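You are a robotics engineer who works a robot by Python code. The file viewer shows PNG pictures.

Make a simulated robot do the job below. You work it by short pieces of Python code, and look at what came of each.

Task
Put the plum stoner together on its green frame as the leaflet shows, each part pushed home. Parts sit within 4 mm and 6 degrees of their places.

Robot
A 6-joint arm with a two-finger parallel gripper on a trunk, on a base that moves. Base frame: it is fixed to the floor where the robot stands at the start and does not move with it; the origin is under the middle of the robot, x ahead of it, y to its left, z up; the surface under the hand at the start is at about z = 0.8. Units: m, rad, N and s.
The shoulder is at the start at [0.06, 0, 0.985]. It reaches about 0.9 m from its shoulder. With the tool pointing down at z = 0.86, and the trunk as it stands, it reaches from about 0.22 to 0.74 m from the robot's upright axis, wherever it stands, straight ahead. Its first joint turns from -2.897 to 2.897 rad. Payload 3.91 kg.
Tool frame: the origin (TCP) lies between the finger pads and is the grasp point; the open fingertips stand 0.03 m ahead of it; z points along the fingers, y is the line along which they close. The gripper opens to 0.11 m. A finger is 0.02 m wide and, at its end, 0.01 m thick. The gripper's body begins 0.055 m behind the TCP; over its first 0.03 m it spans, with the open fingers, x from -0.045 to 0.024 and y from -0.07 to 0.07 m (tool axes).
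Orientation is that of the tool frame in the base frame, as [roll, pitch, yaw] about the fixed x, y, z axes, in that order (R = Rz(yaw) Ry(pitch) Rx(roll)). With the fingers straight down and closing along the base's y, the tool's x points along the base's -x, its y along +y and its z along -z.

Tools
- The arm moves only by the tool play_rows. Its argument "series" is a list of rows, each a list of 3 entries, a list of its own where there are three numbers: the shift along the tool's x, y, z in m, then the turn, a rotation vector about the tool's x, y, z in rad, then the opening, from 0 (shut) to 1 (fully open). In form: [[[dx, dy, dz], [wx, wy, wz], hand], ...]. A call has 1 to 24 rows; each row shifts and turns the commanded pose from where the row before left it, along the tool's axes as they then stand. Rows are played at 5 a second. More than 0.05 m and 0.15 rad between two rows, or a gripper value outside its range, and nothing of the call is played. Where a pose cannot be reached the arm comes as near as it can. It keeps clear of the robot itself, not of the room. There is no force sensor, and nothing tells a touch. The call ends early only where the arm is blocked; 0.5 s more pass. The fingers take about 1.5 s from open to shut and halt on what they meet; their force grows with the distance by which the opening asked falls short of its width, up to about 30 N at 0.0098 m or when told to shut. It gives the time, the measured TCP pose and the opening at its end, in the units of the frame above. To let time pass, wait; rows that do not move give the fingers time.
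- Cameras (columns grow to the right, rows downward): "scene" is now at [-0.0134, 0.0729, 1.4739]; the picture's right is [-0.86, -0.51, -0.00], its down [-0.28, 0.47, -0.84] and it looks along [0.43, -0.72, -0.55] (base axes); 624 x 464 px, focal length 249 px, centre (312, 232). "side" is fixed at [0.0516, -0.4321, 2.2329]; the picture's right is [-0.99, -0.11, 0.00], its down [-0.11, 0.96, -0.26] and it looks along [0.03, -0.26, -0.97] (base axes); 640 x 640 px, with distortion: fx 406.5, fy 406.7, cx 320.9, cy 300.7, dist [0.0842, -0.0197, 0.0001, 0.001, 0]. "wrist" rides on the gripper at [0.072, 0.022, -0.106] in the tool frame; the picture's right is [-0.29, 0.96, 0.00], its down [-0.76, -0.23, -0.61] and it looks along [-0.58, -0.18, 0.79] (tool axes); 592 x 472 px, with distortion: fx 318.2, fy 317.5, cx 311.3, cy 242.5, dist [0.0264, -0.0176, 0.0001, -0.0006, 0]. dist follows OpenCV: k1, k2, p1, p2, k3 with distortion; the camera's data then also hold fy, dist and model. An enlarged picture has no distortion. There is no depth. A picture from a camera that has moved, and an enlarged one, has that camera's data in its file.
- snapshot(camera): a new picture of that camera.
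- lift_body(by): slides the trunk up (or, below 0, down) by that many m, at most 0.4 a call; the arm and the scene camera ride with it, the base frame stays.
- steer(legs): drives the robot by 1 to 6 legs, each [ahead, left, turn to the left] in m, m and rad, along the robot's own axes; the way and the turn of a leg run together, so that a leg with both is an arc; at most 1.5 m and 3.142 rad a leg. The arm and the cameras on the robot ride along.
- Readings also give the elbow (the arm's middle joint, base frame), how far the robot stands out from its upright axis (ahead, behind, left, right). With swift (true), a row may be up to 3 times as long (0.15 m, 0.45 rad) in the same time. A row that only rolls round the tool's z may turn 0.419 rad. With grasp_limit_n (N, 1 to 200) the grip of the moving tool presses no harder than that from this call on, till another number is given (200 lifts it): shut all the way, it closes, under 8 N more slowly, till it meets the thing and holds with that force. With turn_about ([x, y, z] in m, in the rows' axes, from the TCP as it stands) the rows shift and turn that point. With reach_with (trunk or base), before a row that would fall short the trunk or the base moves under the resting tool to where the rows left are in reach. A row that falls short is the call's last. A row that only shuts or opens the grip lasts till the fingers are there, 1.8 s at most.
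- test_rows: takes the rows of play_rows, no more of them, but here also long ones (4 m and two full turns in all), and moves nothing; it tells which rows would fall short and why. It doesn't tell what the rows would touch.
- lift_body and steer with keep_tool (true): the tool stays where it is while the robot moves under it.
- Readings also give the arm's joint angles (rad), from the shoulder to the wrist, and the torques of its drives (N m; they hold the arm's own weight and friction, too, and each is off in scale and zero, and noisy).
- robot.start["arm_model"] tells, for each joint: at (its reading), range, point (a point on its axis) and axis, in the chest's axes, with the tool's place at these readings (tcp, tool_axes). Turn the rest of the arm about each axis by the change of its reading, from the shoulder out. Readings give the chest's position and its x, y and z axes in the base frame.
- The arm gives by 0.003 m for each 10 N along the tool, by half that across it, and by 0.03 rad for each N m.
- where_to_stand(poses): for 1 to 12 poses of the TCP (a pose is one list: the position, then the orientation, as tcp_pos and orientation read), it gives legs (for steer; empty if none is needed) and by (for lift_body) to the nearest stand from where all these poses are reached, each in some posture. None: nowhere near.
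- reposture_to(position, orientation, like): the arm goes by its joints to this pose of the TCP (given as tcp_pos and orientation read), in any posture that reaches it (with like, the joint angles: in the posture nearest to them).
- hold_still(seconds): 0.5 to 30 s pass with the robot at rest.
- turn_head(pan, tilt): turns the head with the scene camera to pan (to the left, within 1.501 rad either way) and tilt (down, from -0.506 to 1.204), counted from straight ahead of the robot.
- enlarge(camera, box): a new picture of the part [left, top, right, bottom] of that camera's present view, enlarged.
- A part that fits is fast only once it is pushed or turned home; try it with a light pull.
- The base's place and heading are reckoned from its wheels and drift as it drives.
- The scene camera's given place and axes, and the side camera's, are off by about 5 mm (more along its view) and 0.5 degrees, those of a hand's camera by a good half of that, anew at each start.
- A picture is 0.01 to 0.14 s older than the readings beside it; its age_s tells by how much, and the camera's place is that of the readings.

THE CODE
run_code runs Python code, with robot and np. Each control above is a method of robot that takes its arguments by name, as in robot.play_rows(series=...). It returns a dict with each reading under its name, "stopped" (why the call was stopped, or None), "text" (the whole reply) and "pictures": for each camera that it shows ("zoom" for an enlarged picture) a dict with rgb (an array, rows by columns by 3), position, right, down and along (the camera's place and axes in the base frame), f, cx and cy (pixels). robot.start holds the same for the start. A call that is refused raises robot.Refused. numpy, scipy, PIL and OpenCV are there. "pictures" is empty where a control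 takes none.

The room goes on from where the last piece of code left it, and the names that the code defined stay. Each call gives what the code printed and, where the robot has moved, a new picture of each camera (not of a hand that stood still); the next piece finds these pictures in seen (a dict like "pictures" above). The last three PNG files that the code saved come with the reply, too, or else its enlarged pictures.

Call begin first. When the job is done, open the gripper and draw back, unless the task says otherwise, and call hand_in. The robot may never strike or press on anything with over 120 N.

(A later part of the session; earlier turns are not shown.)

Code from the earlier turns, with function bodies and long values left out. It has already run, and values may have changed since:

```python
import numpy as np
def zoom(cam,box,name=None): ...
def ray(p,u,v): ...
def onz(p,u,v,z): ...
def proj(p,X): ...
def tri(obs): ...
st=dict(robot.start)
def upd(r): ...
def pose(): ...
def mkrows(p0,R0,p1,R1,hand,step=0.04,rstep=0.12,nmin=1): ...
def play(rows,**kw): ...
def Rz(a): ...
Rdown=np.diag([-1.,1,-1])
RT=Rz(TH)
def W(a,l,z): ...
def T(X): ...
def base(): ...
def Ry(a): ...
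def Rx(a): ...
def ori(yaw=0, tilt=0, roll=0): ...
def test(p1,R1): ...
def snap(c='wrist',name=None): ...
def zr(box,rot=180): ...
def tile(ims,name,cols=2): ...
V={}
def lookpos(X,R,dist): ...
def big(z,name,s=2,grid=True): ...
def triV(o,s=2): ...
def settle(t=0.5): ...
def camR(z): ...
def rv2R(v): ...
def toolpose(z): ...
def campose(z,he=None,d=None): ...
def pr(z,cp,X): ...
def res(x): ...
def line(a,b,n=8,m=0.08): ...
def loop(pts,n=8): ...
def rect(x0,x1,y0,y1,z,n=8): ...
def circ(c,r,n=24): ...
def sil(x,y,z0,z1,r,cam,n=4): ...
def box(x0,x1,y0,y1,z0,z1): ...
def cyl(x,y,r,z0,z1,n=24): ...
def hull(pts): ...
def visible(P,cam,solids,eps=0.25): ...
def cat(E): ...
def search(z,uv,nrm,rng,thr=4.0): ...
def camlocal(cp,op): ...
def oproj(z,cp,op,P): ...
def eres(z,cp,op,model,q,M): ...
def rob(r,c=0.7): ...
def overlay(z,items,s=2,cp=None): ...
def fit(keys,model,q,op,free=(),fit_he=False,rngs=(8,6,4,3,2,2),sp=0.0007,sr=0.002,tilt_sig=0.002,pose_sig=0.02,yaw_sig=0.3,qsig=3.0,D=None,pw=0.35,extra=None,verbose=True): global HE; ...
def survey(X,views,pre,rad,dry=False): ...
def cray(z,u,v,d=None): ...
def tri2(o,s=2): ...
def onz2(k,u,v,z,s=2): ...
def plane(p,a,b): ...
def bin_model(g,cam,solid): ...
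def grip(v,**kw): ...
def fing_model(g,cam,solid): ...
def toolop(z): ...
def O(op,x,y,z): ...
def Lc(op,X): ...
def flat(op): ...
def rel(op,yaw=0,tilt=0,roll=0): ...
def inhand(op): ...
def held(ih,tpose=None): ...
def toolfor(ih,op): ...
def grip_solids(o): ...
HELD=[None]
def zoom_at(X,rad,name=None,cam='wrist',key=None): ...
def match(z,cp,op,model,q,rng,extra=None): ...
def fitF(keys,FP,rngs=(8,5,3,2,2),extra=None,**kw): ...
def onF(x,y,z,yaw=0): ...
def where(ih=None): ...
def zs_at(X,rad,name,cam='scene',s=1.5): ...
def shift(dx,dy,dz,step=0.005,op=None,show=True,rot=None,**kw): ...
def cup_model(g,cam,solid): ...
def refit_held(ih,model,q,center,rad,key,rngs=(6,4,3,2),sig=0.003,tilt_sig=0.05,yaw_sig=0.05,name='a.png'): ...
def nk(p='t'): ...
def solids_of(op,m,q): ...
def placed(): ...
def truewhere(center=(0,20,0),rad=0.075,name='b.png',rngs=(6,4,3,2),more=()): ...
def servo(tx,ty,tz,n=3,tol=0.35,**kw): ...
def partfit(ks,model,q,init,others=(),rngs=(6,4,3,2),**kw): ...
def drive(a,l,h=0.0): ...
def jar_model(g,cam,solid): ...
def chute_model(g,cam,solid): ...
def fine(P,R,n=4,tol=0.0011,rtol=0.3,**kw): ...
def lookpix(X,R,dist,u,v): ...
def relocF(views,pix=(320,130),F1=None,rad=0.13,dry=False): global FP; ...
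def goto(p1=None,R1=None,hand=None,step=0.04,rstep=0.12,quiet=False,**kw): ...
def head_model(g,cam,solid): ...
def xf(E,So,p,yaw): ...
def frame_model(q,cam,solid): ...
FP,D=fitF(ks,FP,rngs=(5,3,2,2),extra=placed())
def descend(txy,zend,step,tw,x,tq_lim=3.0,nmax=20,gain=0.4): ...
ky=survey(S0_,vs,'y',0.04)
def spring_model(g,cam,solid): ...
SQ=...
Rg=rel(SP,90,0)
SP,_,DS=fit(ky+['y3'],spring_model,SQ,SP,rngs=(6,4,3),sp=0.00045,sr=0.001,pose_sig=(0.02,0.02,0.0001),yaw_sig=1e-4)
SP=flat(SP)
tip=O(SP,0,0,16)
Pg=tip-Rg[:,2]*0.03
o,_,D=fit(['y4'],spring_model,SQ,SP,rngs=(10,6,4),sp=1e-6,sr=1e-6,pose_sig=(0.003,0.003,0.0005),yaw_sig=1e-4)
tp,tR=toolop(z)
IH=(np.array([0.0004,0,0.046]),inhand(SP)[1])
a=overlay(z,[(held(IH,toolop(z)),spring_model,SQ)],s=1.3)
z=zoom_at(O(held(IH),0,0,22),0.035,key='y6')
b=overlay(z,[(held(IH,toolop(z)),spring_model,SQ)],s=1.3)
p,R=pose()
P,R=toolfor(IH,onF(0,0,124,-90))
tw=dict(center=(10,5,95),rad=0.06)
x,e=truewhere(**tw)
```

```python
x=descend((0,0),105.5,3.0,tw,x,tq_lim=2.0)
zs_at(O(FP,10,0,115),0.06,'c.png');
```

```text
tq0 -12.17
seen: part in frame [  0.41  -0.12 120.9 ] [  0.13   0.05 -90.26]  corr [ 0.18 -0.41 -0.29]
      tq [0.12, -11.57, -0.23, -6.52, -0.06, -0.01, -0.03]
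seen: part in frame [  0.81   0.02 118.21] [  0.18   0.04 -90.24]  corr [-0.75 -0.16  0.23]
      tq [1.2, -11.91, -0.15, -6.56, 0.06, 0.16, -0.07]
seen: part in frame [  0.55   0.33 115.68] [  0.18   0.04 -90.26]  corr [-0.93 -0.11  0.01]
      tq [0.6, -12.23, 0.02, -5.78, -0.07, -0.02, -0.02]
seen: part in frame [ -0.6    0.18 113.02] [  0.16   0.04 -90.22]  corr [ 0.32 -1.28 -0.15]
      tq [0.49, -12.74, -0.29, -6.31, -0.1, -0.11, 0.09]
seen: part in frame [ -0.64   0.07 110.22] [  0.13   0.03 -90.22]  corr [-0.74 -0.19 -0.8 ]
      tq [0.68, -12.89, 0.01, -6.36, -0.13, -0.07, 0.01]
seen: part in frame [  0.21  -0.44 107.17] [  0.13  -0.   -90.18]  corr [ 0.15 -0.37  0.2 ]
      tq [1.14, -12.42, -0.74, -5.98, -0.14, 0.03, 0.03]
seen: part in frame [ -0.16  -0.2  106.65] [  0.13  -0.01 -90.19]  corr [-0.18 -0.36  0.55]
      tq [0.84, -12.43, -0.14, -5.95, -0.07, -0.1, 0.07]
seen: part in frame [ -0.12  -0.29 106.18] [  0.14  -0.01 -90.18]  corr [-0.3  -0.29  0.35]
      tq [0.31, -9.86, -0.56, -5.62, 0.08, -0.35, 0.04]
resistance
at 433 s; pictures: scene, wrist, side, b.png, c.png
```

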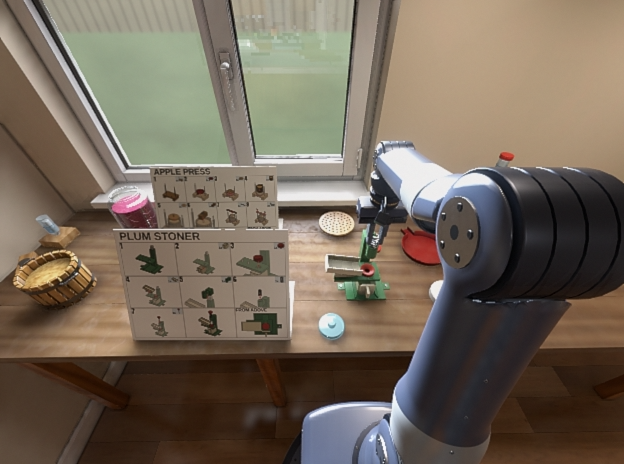

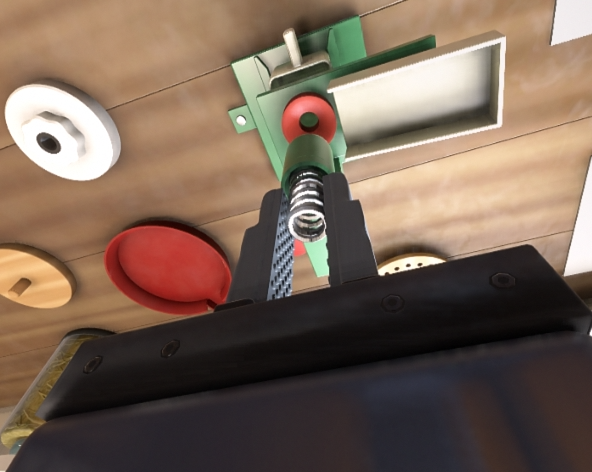

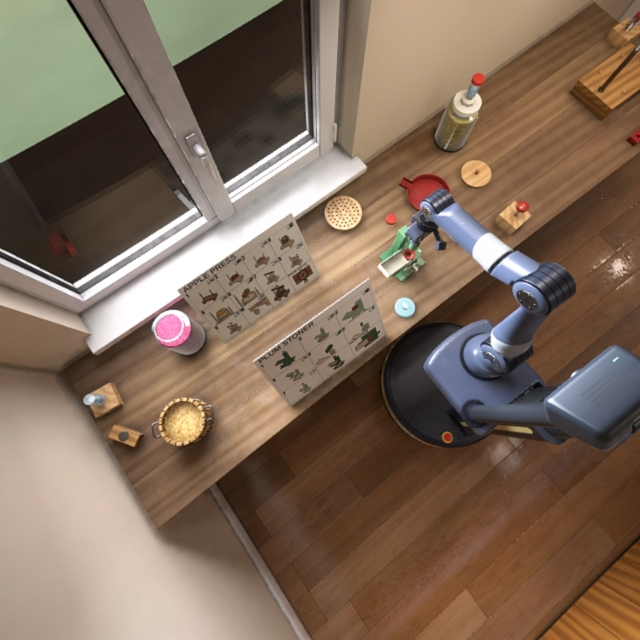

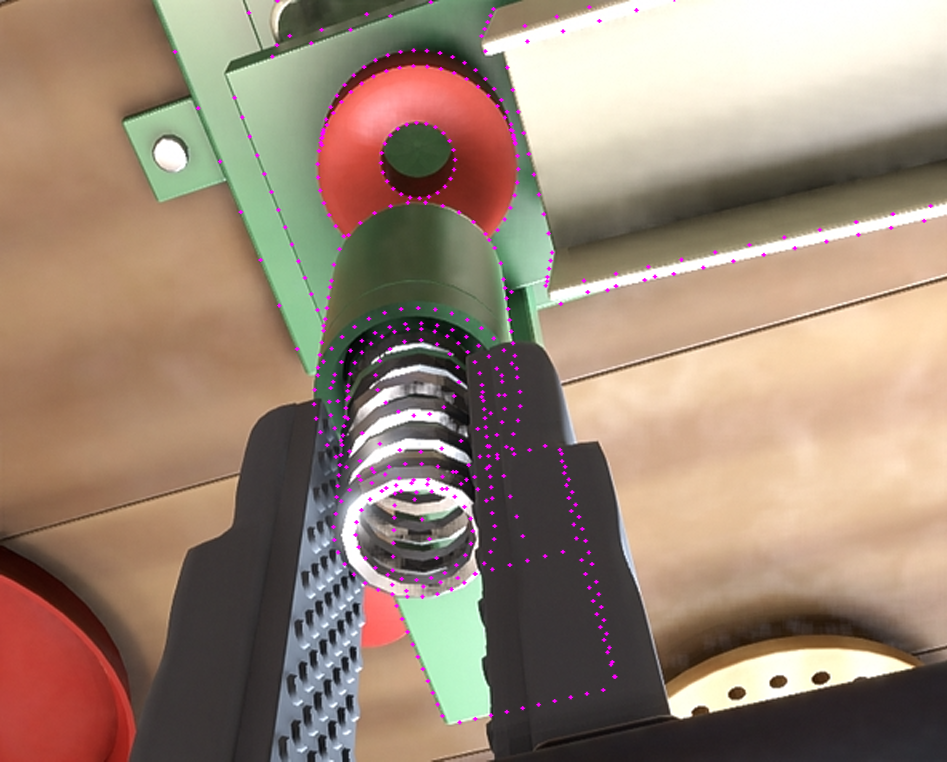

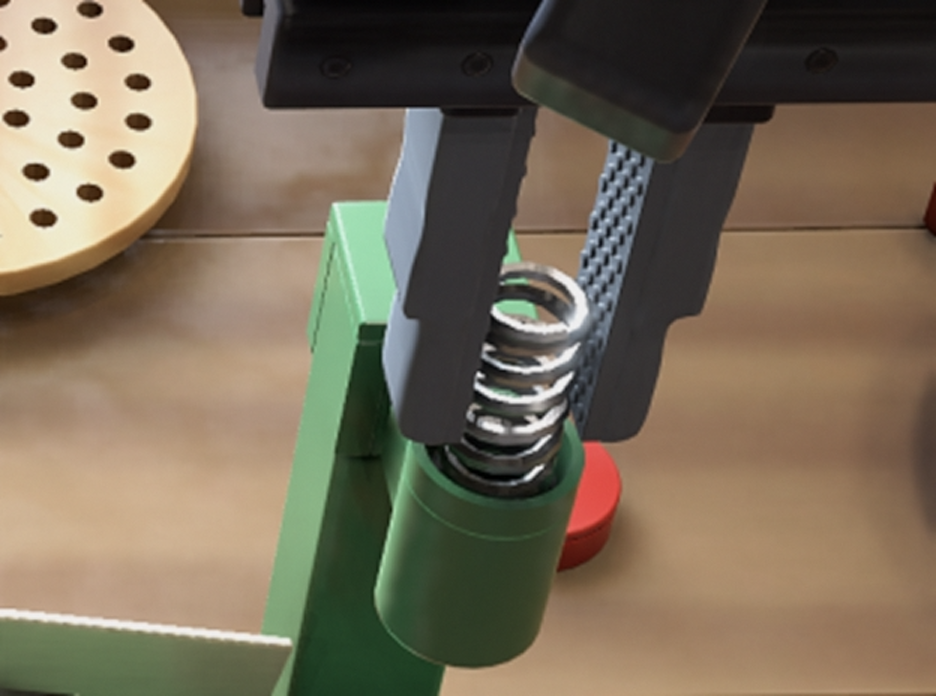

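```python
for i in range(2):
    shift(0,0,-1.3,show=False); x,e=truewhere(**tw); print(st['joint torques'])
shift(0,0,3.6,show=False); x,e=truewhere(**tw); print(st['joint torques'])
for i in range(3):
    shift(0,0,1.0,show=False); x,e=truewhere(**tw); print(st['joint torques'])
    if x[2]>107.2: break
```

```text
seen: part in frame [ -0.08  -0.4  105.75] [  0.27   0.12 -90.16]  corr [-0.2  -0.62  0.26]
[1.22, -8.87, 0.17, -3.87, -0.16, -0.67, -0.02]
seen: part in frame [ -0.22  -0.46 105.19] [  0.05   0.04 -89.84]  corr [-0.14 -0.71 -0.09]
[0.47, -8.01, -0.49, -4.24, 0.02, -0.51, 0.08]
seen: part in frame [ -0.02  -0.32 105.13] [  0.02  -0.04 -89.94]  corr [ 1.14 -1.02 -0.02]
[0.7, -10.46, -0.37, -5.89, 0.07, -0.08, 0.02]
seen: part in frame [  0.13  -0.06 105.05] [ -0.08  -0.04 -89.94]  corr [ 1.16 -0.98 -0.13]
[0.58, -11.77, 0.12, -6.23, 0.08, -0.24, 0.02]
seen: part in frame [  0.15  -0.13 105.9 ] [ -0.17   0.09 -89.85]  corr [ 0.13 -0.28  0.1 ]
[1.57, -12.45, -0.6, -7.0, -0.15, -0.23, 0.03]
seen: part in frame [ -0.22   0.22 106.85] [  0.01   0.03 -89.96]  corr [ 0.04 -0.56  0.04]
[0.58, -12.5, -0.19, -6.09, -0.18, -0.08, 0.09]
at 436 s; pictures: scene, wrist, side, b.png
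```

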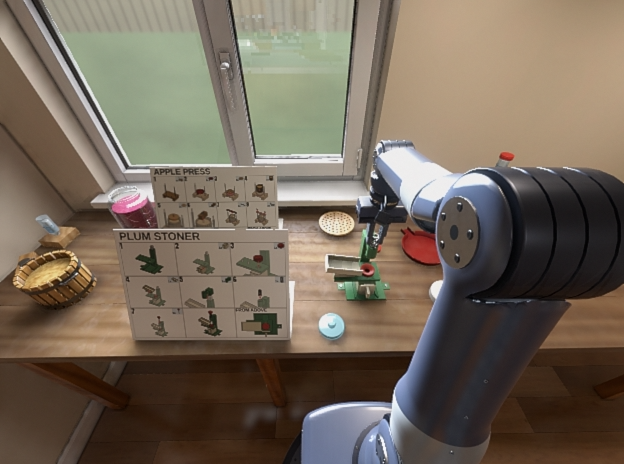

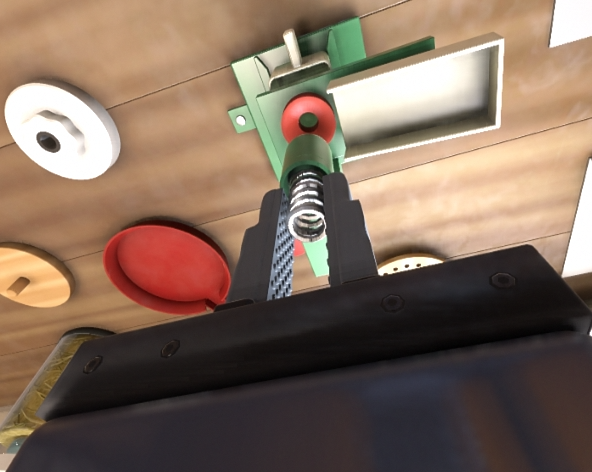

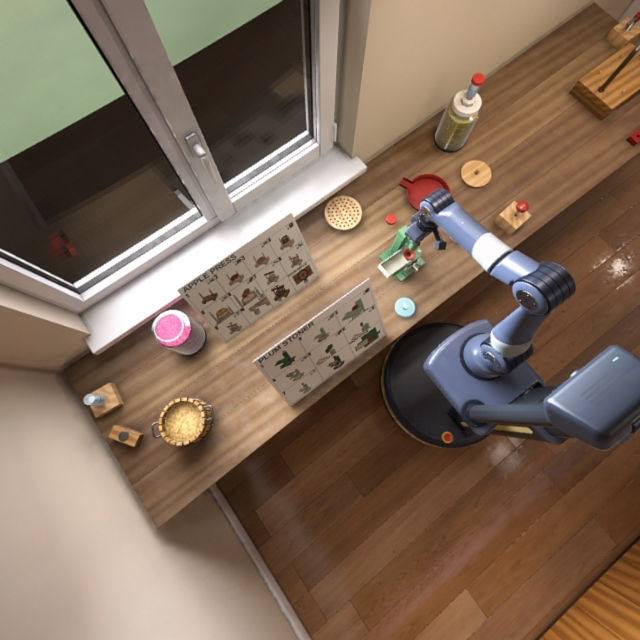

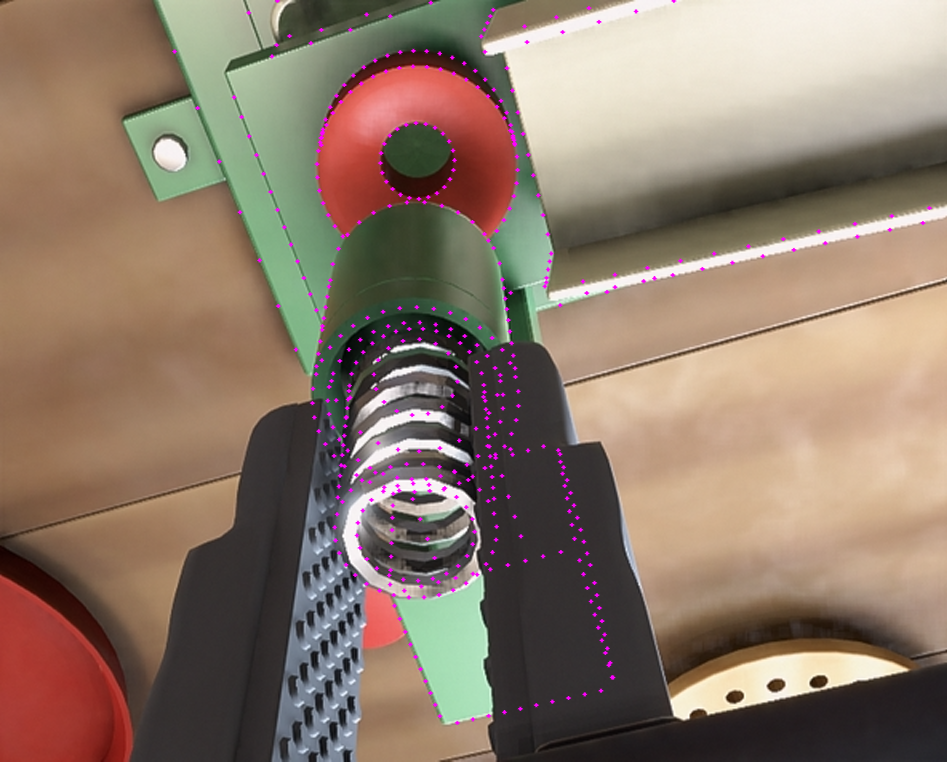

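```python
for i in range(4):
    shift(0,0,-0.9,show=False); x,e=truewhere(**tw); print(st['joint torques'])
    if x[2]<105.3: break
grip(0.20); grip(0.38); HELD[0]=None
z=zoom_at(O(FP,0,0,125),0.04,key=nk()); a=overlay(z,[(onF(0,0,105.8),spring_model,SQ)],s=1.3)
p,R=pose(); goto(p+[0,0,0.06],R,step=0.01); grip(1.0,grasp_limit_n=200); settle()
z=zoom_at(O(FP,0,0,125),0.04,key=nk()); b=overlay(z,[(onF(0,0,105.8),spring_model,SQ)],s=1.3)
tile([a,b],'a.png')
zs_at(O(FP,10,0,115),0.06,'c.png');
```

```text
seen: part in frame [ -0.25   0.28 106.84] [ -0.    -0.01 -89.95]  corr [ 0.02 -0.47  0.04]
[1.09, -12.16, -0.03, -6.34, -0.1, 0.11, -0.03]
seen: part in frame [ -0.31   0.27 106.71] [  0.     0.03 -89.95]  corr [ 0.01 -0.49 -0.03]
[0.7, -12.43, -0.05, -6.19, -0.1, 0.05, -0.09]
seen: part in frame [  0.19  -0.05 105.13] [ -0.05   0.09 -89.94]  corr [ 0.3   0.07 -0.11]
[1.28, -11.75, -0.4, -6.13, -0.29, -0.17, 0.0]
opening 0.0243
opening 0.0422
at [ 0.5865 -0.831   1.0895] err [-0.2 -0.1  1.5] rot [0. 0. 0.] open 0.0422
opening 0.1096
at 443 s; pictures: scene, wrist, side, b.png, a.png, c.png
```

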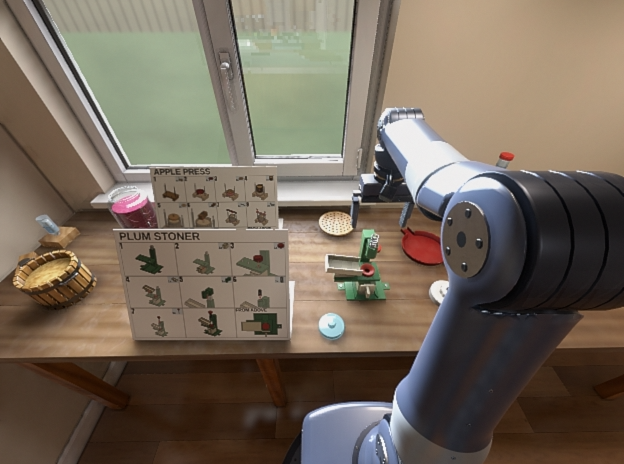

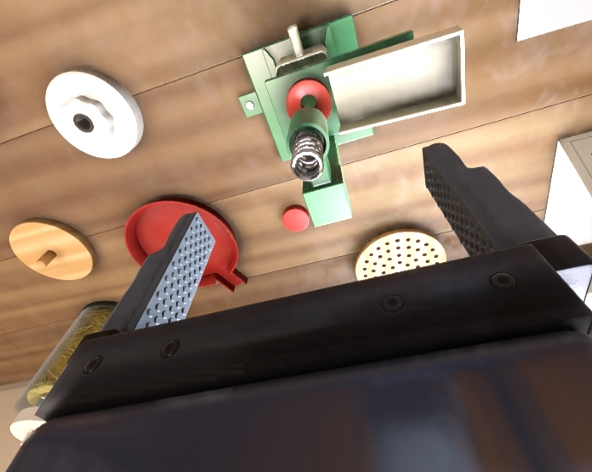

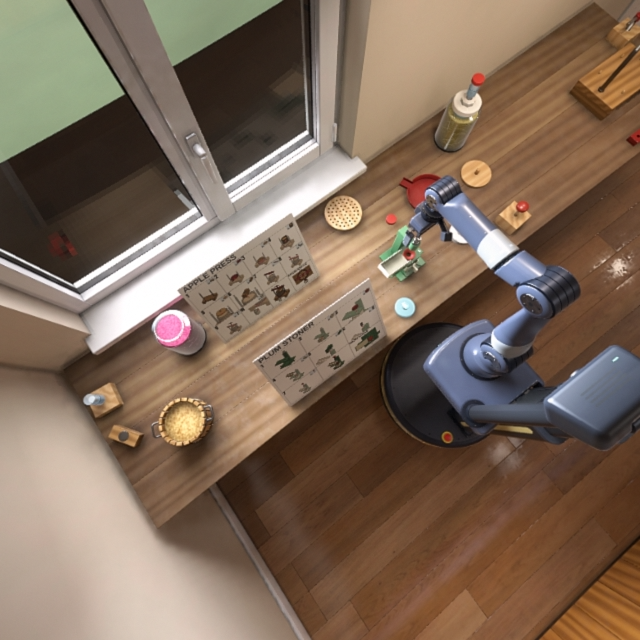

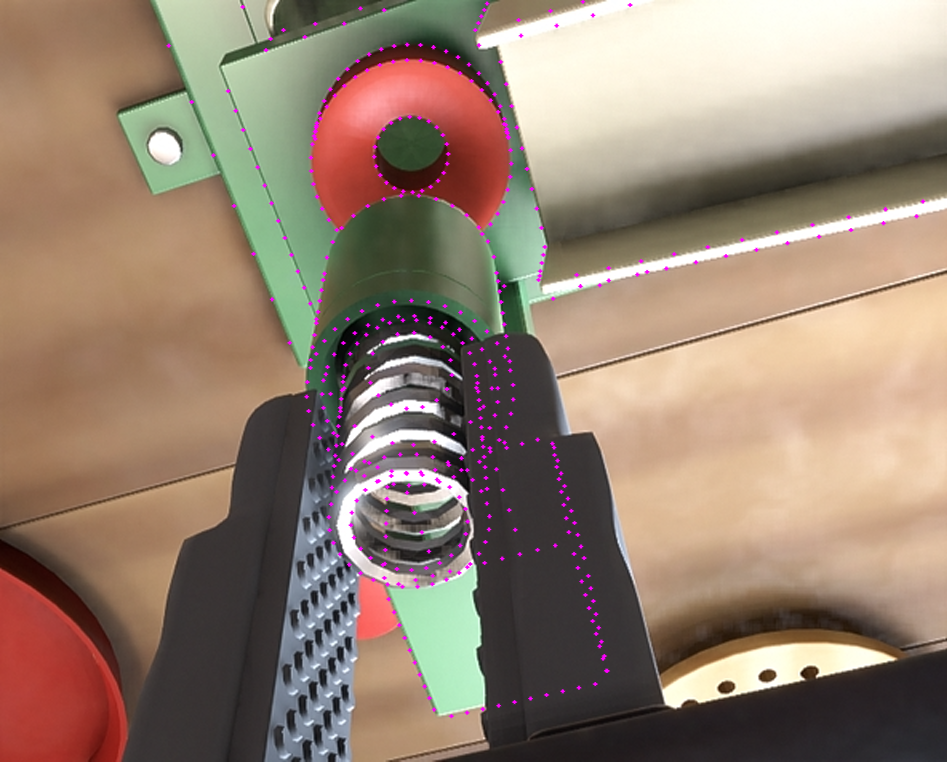

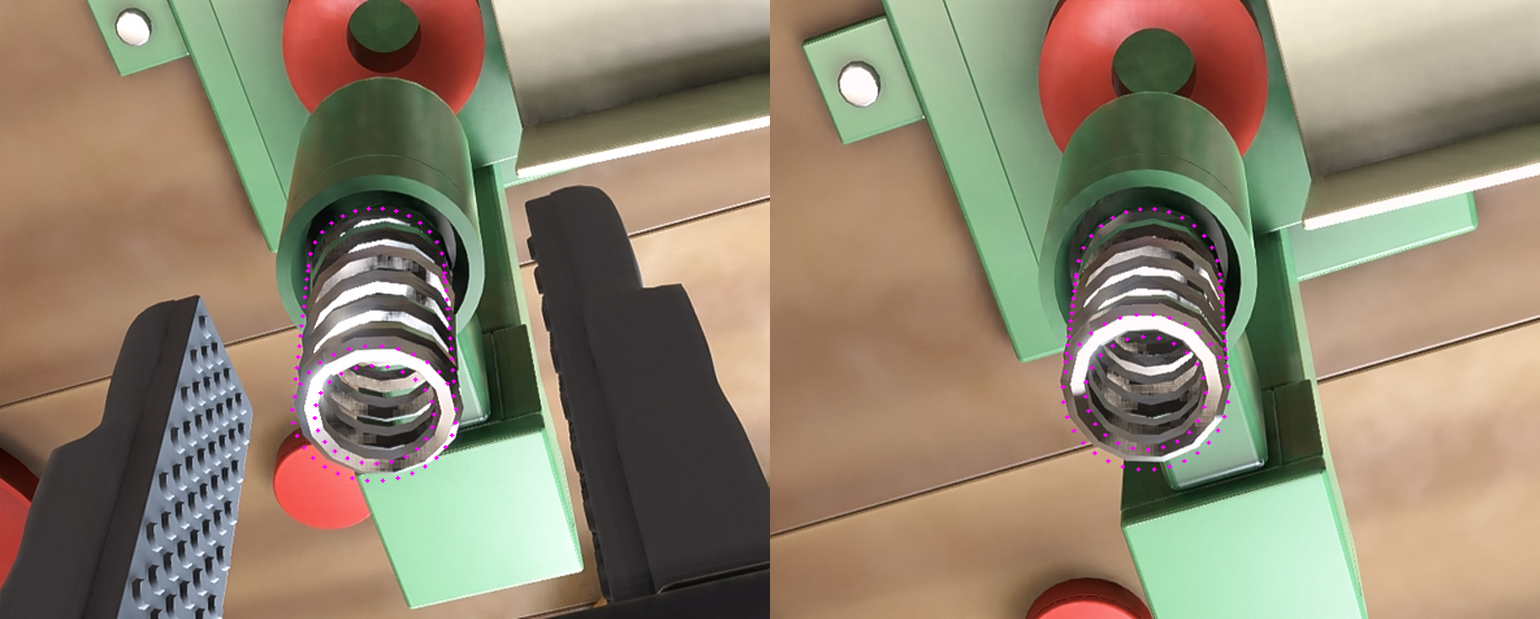

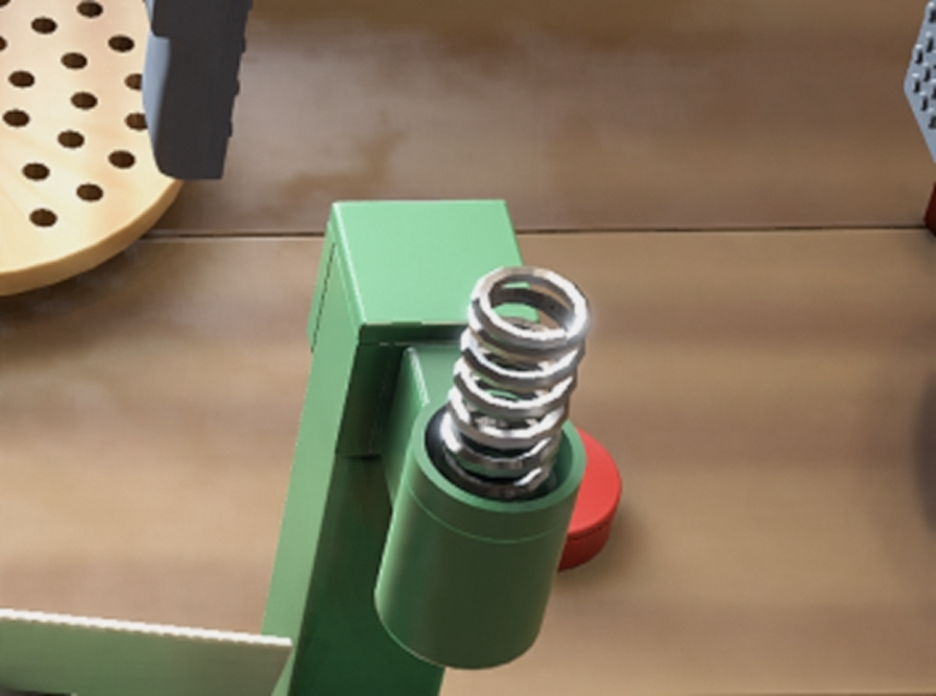

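```python
goto(W(0.55,-0.85,1.16),ori(0,0)); goto(W(0.48,-1.05,1.16),ori(-30,0))
K0=W(0.465,-1.26,0.88)
vk=[(-30,25,0,0.33),(-100,30,0,0.33),(30,25,0,0.33),(-50,45,0,0.33)]
survey(K0,vk,'z',0.07,dry=True)
kz=survey(K0,vk[:3],'z',0.07)
for i,k in enumerate(kz): big(V[k],'v%d.png'%i,1.5)
```

```text
at [ 0.5493 -0.8503  1.1602] err [-0.7 -0.3  0.2] rot [ 0.32 -0.17 -0.03] open 0.1096
at [ 0.4805 -1.0493  1.16  ] err [0.5 0.7 0. ] rot [-0.03 -0.12 -0.06] open 0.1096
0 [ 0.3673 -1.2031  1.0562] [ 0.283  -1.129   1.1219]
1 [ 0.4877 -1.134   1.0457] [ 0.5294 -1.0242  1.1015]
2 [ 0.3669 -1.3161  1.0562] [ 0.2606 -1.3521  1.1219]
3 [ 0.3583 -1.1322  1.0069] [ 0.2943 -1.0216  1.031 ]
at [ 0.3704 -1.2026  1.0558] err [ 3.1  0.5 -0.4] rot [-0.08  0.13  0.17] open 0.1096
at [ 0.4844 -1.1352  1.0471] err [-3.2 -1.2  1.4] rot [-0.2   0.32 -0.18] open 0.1096
at [ 0.3661 -1.3183  1.0552] err [-0.7 -2.2 -1. ] rot [-0.1  -0.5   0.23] open 0.1096
at 457 s; pictures: scene, wrist, side, v0.png, v1.png, v2.png
```

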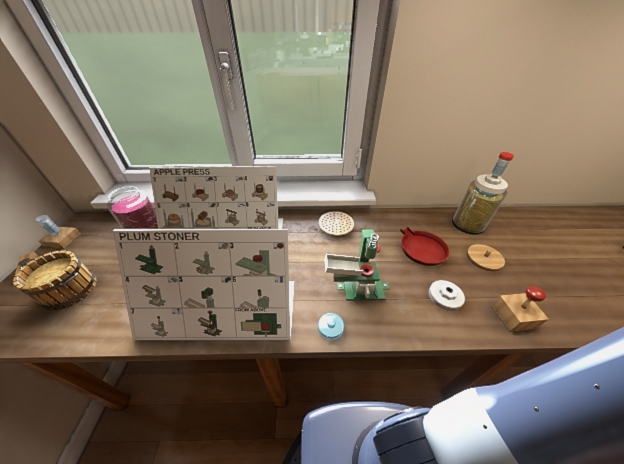

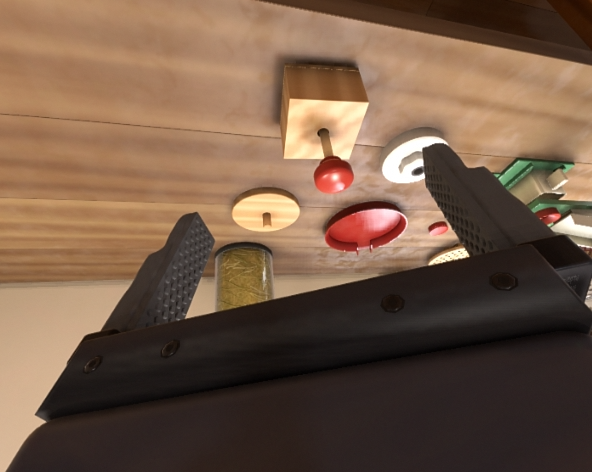

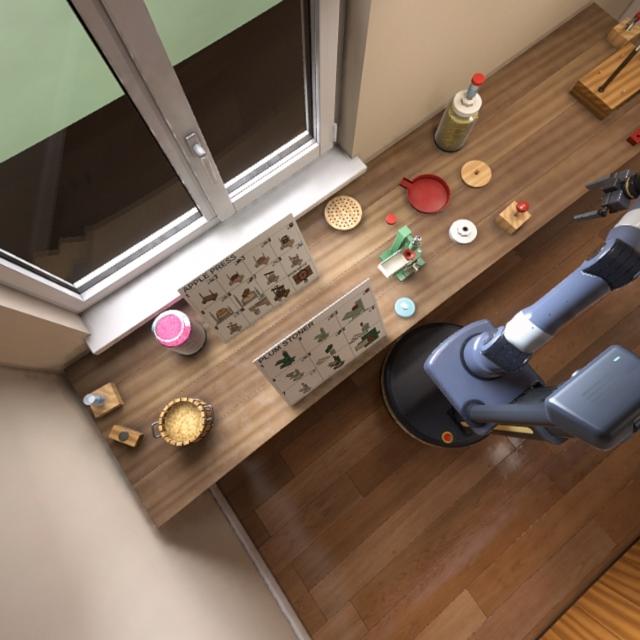

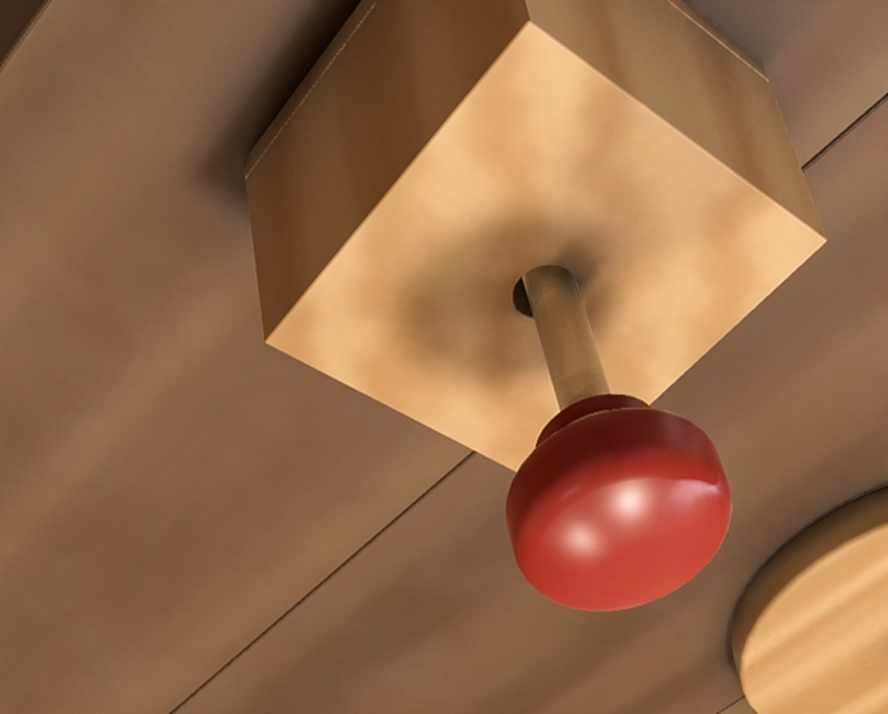

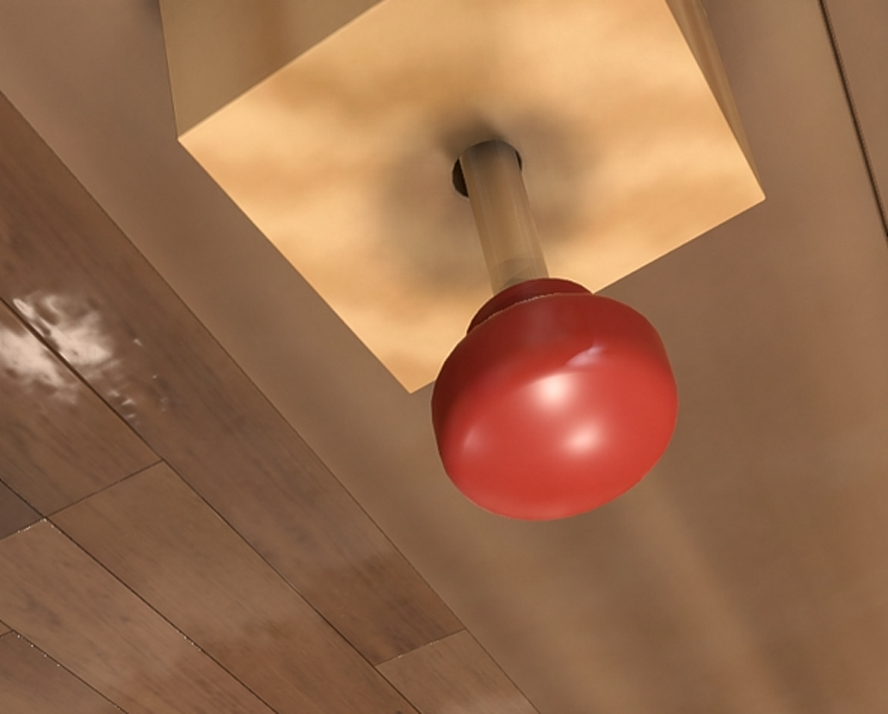

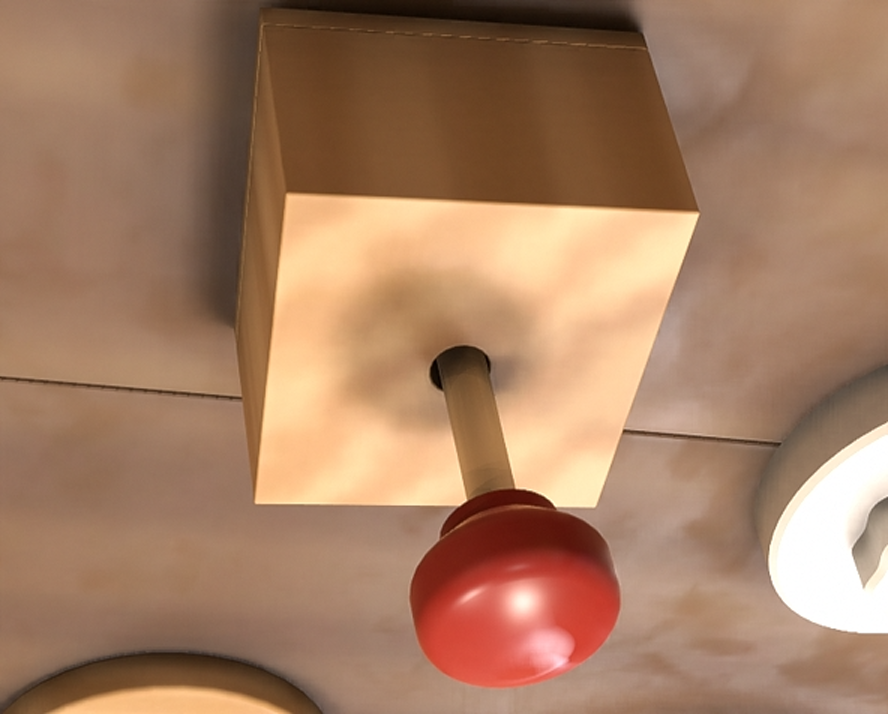

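```python
X,e=tri2({'z0':(618,505),'z1':(555,405),'z2':(515,596)},1.5); print('knob',T(X),e)
Xh,e=tri2({'z0':(546,292),'z1':(487,170),'z2':(460,368)},1.5); print('hole',T(Xh),e)
K1=X-[0,0,0.02]
vk=[(45,55,0,0.30),(-20,-5,0,0.27)]
survey(K1,vk,'zz',0.05,dry=True)
kz2=survey(K1,vk[:1],'zz',0.05); big(V['zz0'],'a.png')
goto(W(0.40,-1.30,1.07),ori(10,15))
R=ori(-20,-5); goto(lookpos(K1,R,0.27),R); settle(); zoom_at(K1,0.05,key='zz1'); big(V['zz1'],'b.png',1.5)
```

```text
knob [ 0.4882 -1.2427  0.9142] [0.0997 0.1309 0.1105]
hole [ 0.4858 -1.2457  0.856 ] [0.6369 0.4758 0.3437]
0 [ 0.3779 -1.3552  0.9813] [ 0.2718 -1.4302  0.9832]
1 [ 0.4901 -1.2473  1.0449] [ 0.4389 -1.2052  1.1568]
at [ 0.3786 -1.3542  0.9808] err [ 0.7  1.  -0.5] rot [0.04 0.27 0.14] open 0.1096
at [ 0.3996 -1.2992  1.071 ] err [-0.4  0.8  1. ] rot [-0.01 -0.07 -0.24] open 0.1096
at [ 0.493  -1.2471  1.0452] err [3.  0.2 0.3] rot [0.45 0.31 0.23] open 0.1096
at 464 s; pictures: scene, wrist, side, a.png, b.png
```

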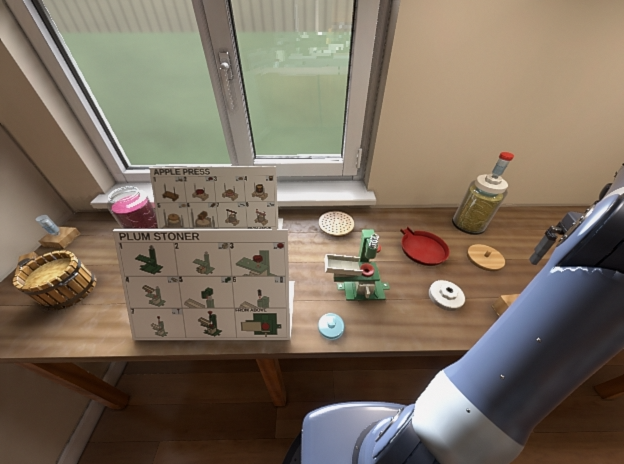

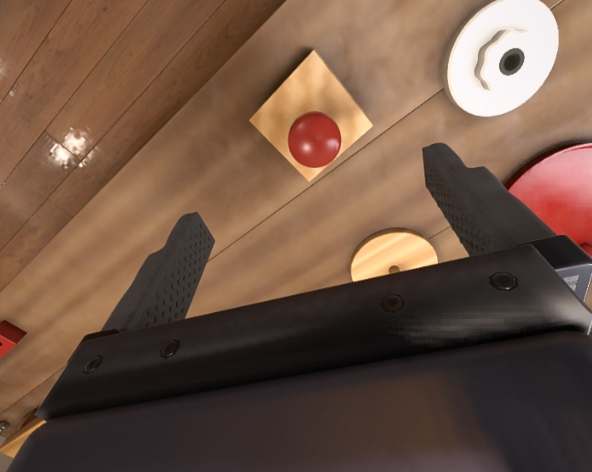

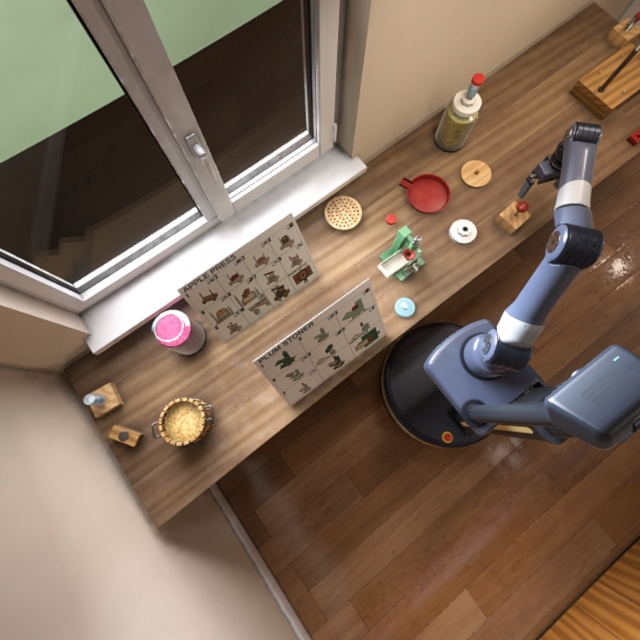

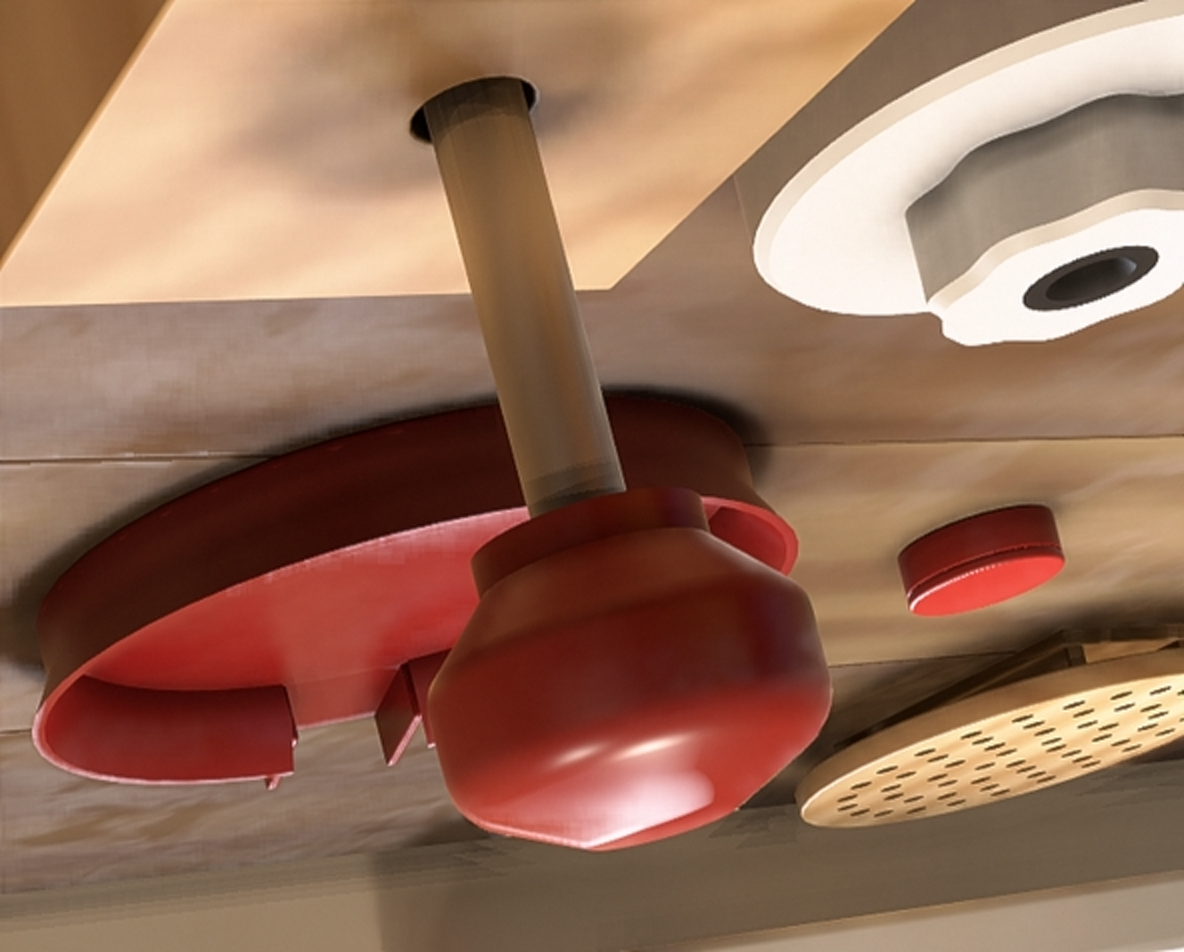

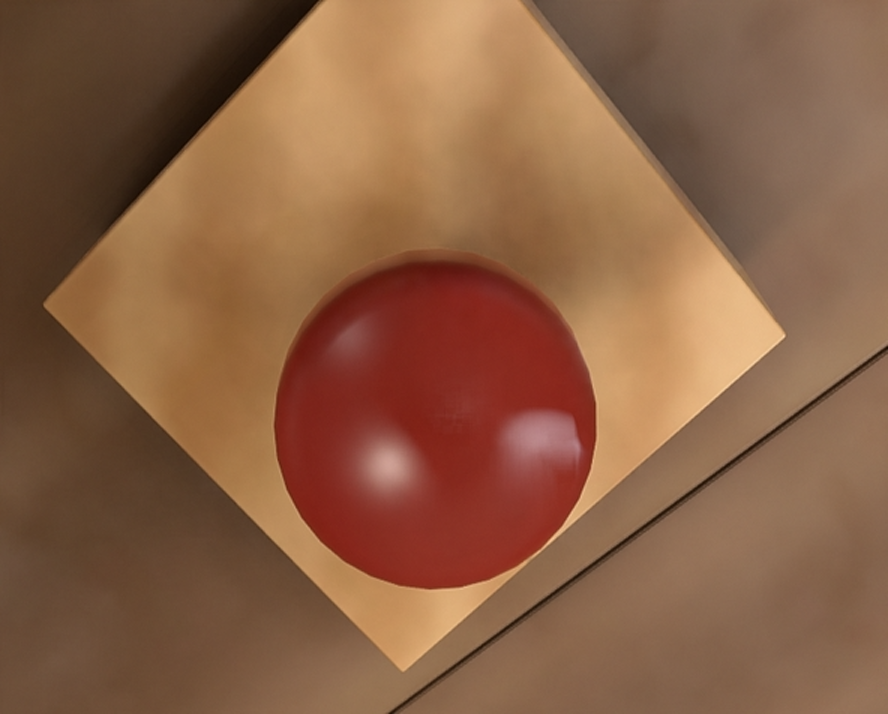

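```python
KQ=dict(rr=4.5,r0=11.0,z1=5.0,r2=18.5,z2=12.0,r3=19.0,z3=21.0,r4=15.5,z4=26.0,z5=29.5,Lv=40.0)
def csil(r0,z0,r1,z1,cam,n=4):
    D=np.hypot(cam[0],cam[1]);a=np.arctan2(cam[1],cam[0]);k=(r1-r0)/(z1-z0);c=np.clip((r0+k*(cam[2]-z0))/D,-0.999,0.999);b=np.arccos(c)
    return [line((r0*np.cos(a+s*b),r0*np.sin(a+s*b),z0),(r1*np.cos(a+s*b),r1*np.sin(a+s*b),z1),n,0.15) for s in(1,-1)]
def plunger_model(g,cam,solid):
    prof=[(g['r0'],g['z1']),(g['r2'],g['z2']),(g['r3'],g['z3']),(g['r4'],g['z4'])]
    E=csil(g['rr'],-g['Lv'],g['rr'],0,cam,20)+[circ((0,0,0),g['r0'],40)]+csil(g['r0'],0,g['r0'],g['z1'],cam,3)
    for (r,z) in prof[1:]: E+=[circ((0,0,z),r,56)]
    for (r,z),(r_,z_) in zip(prof[:-1],prof[1:]): E+=csil(r,z,r_,z_,cam,4)
    So=[]
    if solid:
        kp=np.concatenate([circ((0,0,z),r,40)[0] for r,z in prof]+[[[0,0,g['z5']]]])
        cp_=np.concatenate([circ((0,0,z),g['r0'],32)[0] for z in(0,g['z1'])])
        if cam[2]>900: So=[hull(kp),hull(cp_),cyl(0,0,g['rr'],-g.get('L',95),0)]
        else:
            def cone(p): 
                c=p.mean(0); near=cam+(p-cam)*0.3; return hull(np.r_[p,near])
            So=[cone(kp),cone(cp_)]
    return E,So
ax=X-Xh+W(-0.001,-0.001,0); ax/=np.linalg.norm(ax)
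def frameZ(zv):
    xv=RT[:,0]-zv*(zv@RT[:,0]); xv/=np.linalg.norm(xv); return np.stack([xv,np.cross(zv,xv),zv],1)
KP=(X-ax*0.0175,frameZ(ax))
kk=kz+['zz0','zz1']
KP,_,DK=fit(kk,plunger_model,KQ,KP,rngs=(10,8),sp=0.00045,sr=0.001,tilt_sig=0.03,yaw_sig=1e-4)
KP,KQ,DK=fit(kk,plunger_model,KQ,KP,free=[k for k in KQ if k not in('Lv','z5')],rngs=(8,6,4,3,2,2),sp=0.00045,sr=0.001,tilt_sig=0.03,yaw_sig=1e-4,qsig=1.5,D=DK)
tile([overlay(V[k],[(KP,plunger_model,KQ)],s=1,cp=campose(V[k],None,DK[k])) for k in kk],'a.png',3)
print(T(KP[1][:,2]), T(O(KP,0,0,-40)))
```

```text
n 563 med|r| 2.76 inl 0.07 pos [ 0.4873 -1.2433  0.8983] +- [0.3465 0.2996 0.4027] rpy [-1.9534  1.0273 -0.0459] +- [0.4843 0.6543 0.0057]
n 574 med|r| 0.24 inl 0.86 pos [ 0.4879 -1.2433  0.8981] +- [0.2722 0.2556 0.3416] rpy [-1.527   1.2082 -0.0376] +- [0.1092 0.1676 0.0057]
{'rr': (np.float64(4.96), np.float64(0.05)), 'r0': (np.float64(11.9), np.float64(0.11)), 'z1': (np.float64(3.82), np.float64(0.41)), 'r2': (np.float64(19.72), np.float64(0.08)), 'z2': (np.float64(12.35), np.float64(0.22)), 'r3': (np.float64(19.83), np.float64(0.07)), 'z3': (np.float64(22.18), np.float64(0.22)), 'r4': (np.float64(17.42), np.float64(0.2)), 'z4': (np.float64(25.33), np.float64(0.21))}
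[0.0211 0.0266 0.9994] [ 0.487  -1.2444  0.8581]
at 464 s; pictures: a.png
```

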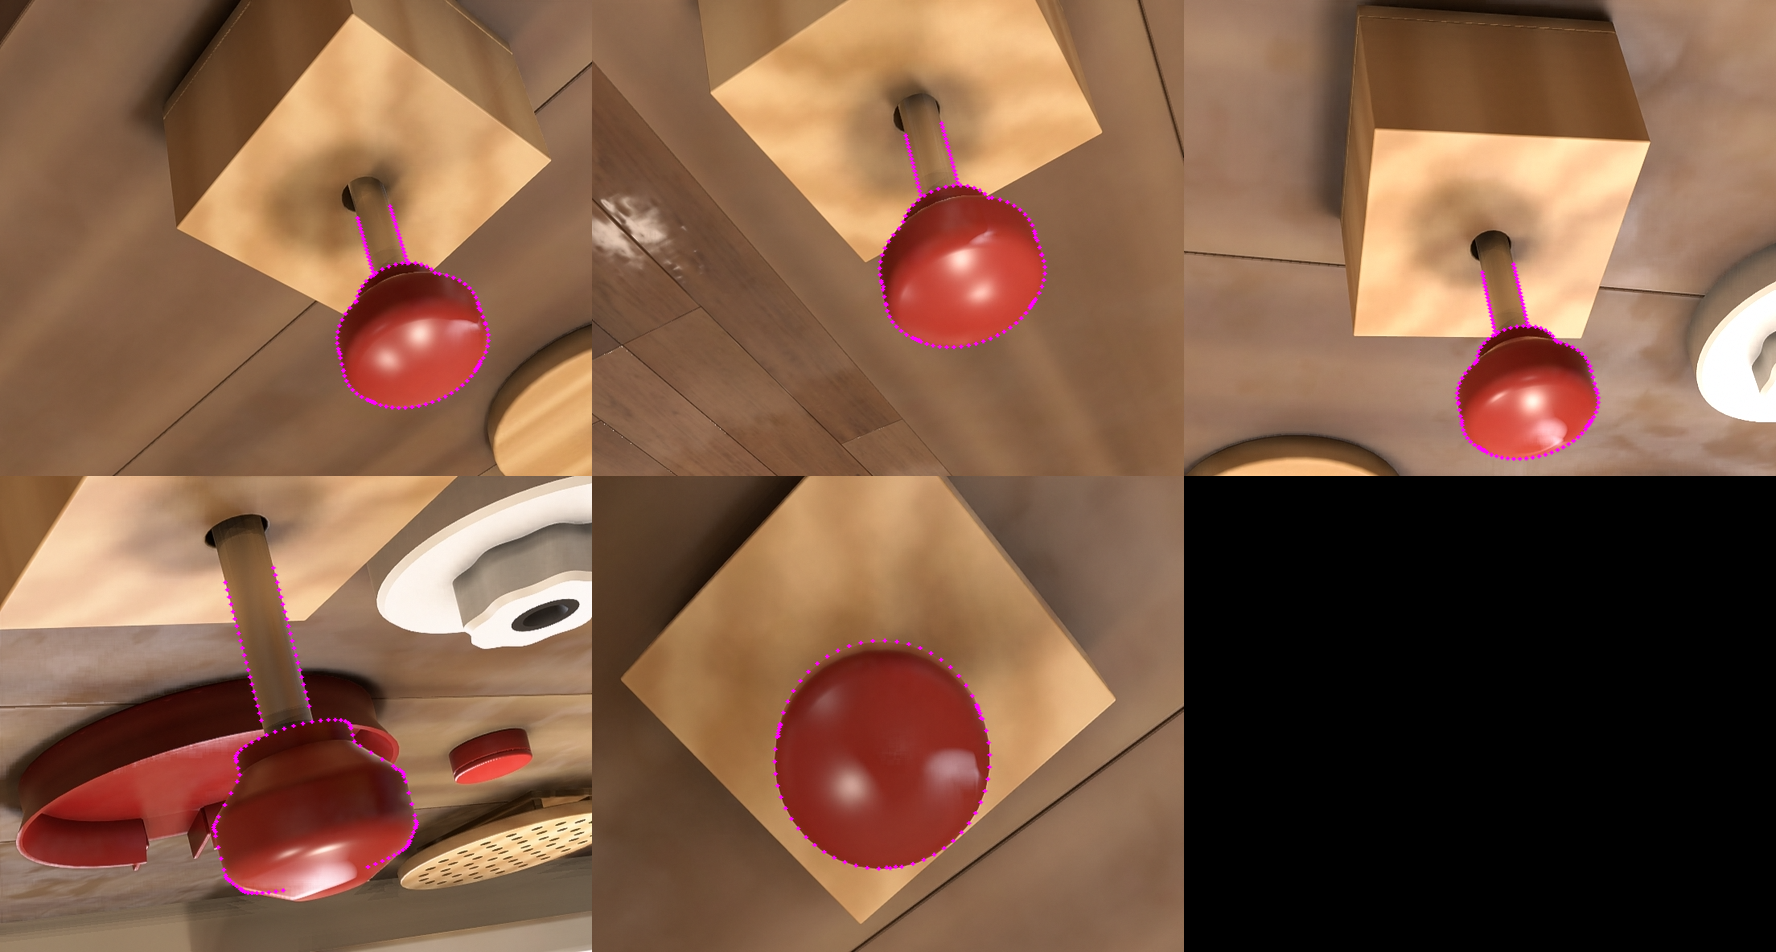

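```python
def relax(op,yaw): return op[1]@Rz(np.radians(yaw))@Rdown
Rg=relax(KP,-30); Pg=O(KP,0,0,5)-Rg[:,2]*0.03
goto(Pg-Rg[:,2]*0.045,Rg,hand=0.56); fine(Pg-Rg[:,2]*0.04,Rg)
goto(Pg,Rg,step=0.01); fine(Pg,Rg,tol=0.0009)
z=zoom_at(O(KP,0,0,0),0.045,key='z5'); overlay(z,[(KP,plunger_model,KQ)],s=1.5).save('a.png')
o,_,D=fit(['z5'],plunger_model,KQ,KP,rngs=(8,6,4,2),sp=1e-6,sr=1e-6,pose_sig=(0.003,0.003,0.001),yaw_sig=1e-4)
tp,tR=toolop(z); print('band centre in tool',tR.T@(O(o,0,0,17)-tp)*1000, tR.T@o[1][:,2])
```

```text
at [ 0.4884 -1.241   0.9783] err [-1.2  0.2  0.3] rot [-0.18 -0.09 -0.26] open 0.062
fine [ 0.4895 -1.2414  0.9737] err [ 0.  -0.1  0.7] [-0.13 -0.12 -0.15]
at [ 0.4881 -1.2415  0.9341] err [-0.5  0.8  1. ] rot [-0.13 -0.12 -0.15] open 0.0622
fine [ 0.4881 -1.2421  0.9338] err [-0.5  0.3  0.7] [-0.08 -0.02 -0.15]
n 100 med|r| 0.43 inl 0.73 pos [ 0.4877 -1.2435  0.8988] +- [0.0758 0.1949 0.2764] rpy [-1.5336  1.214  -0.0377] +- [0.1139 0.1016 0.0057]
band centre in tool [-0.7343  0.5119 17.6905] [-0.0001 -0.0006 -1.    ]
at 474 s; pictures: scene, wrist, side, a.png
```

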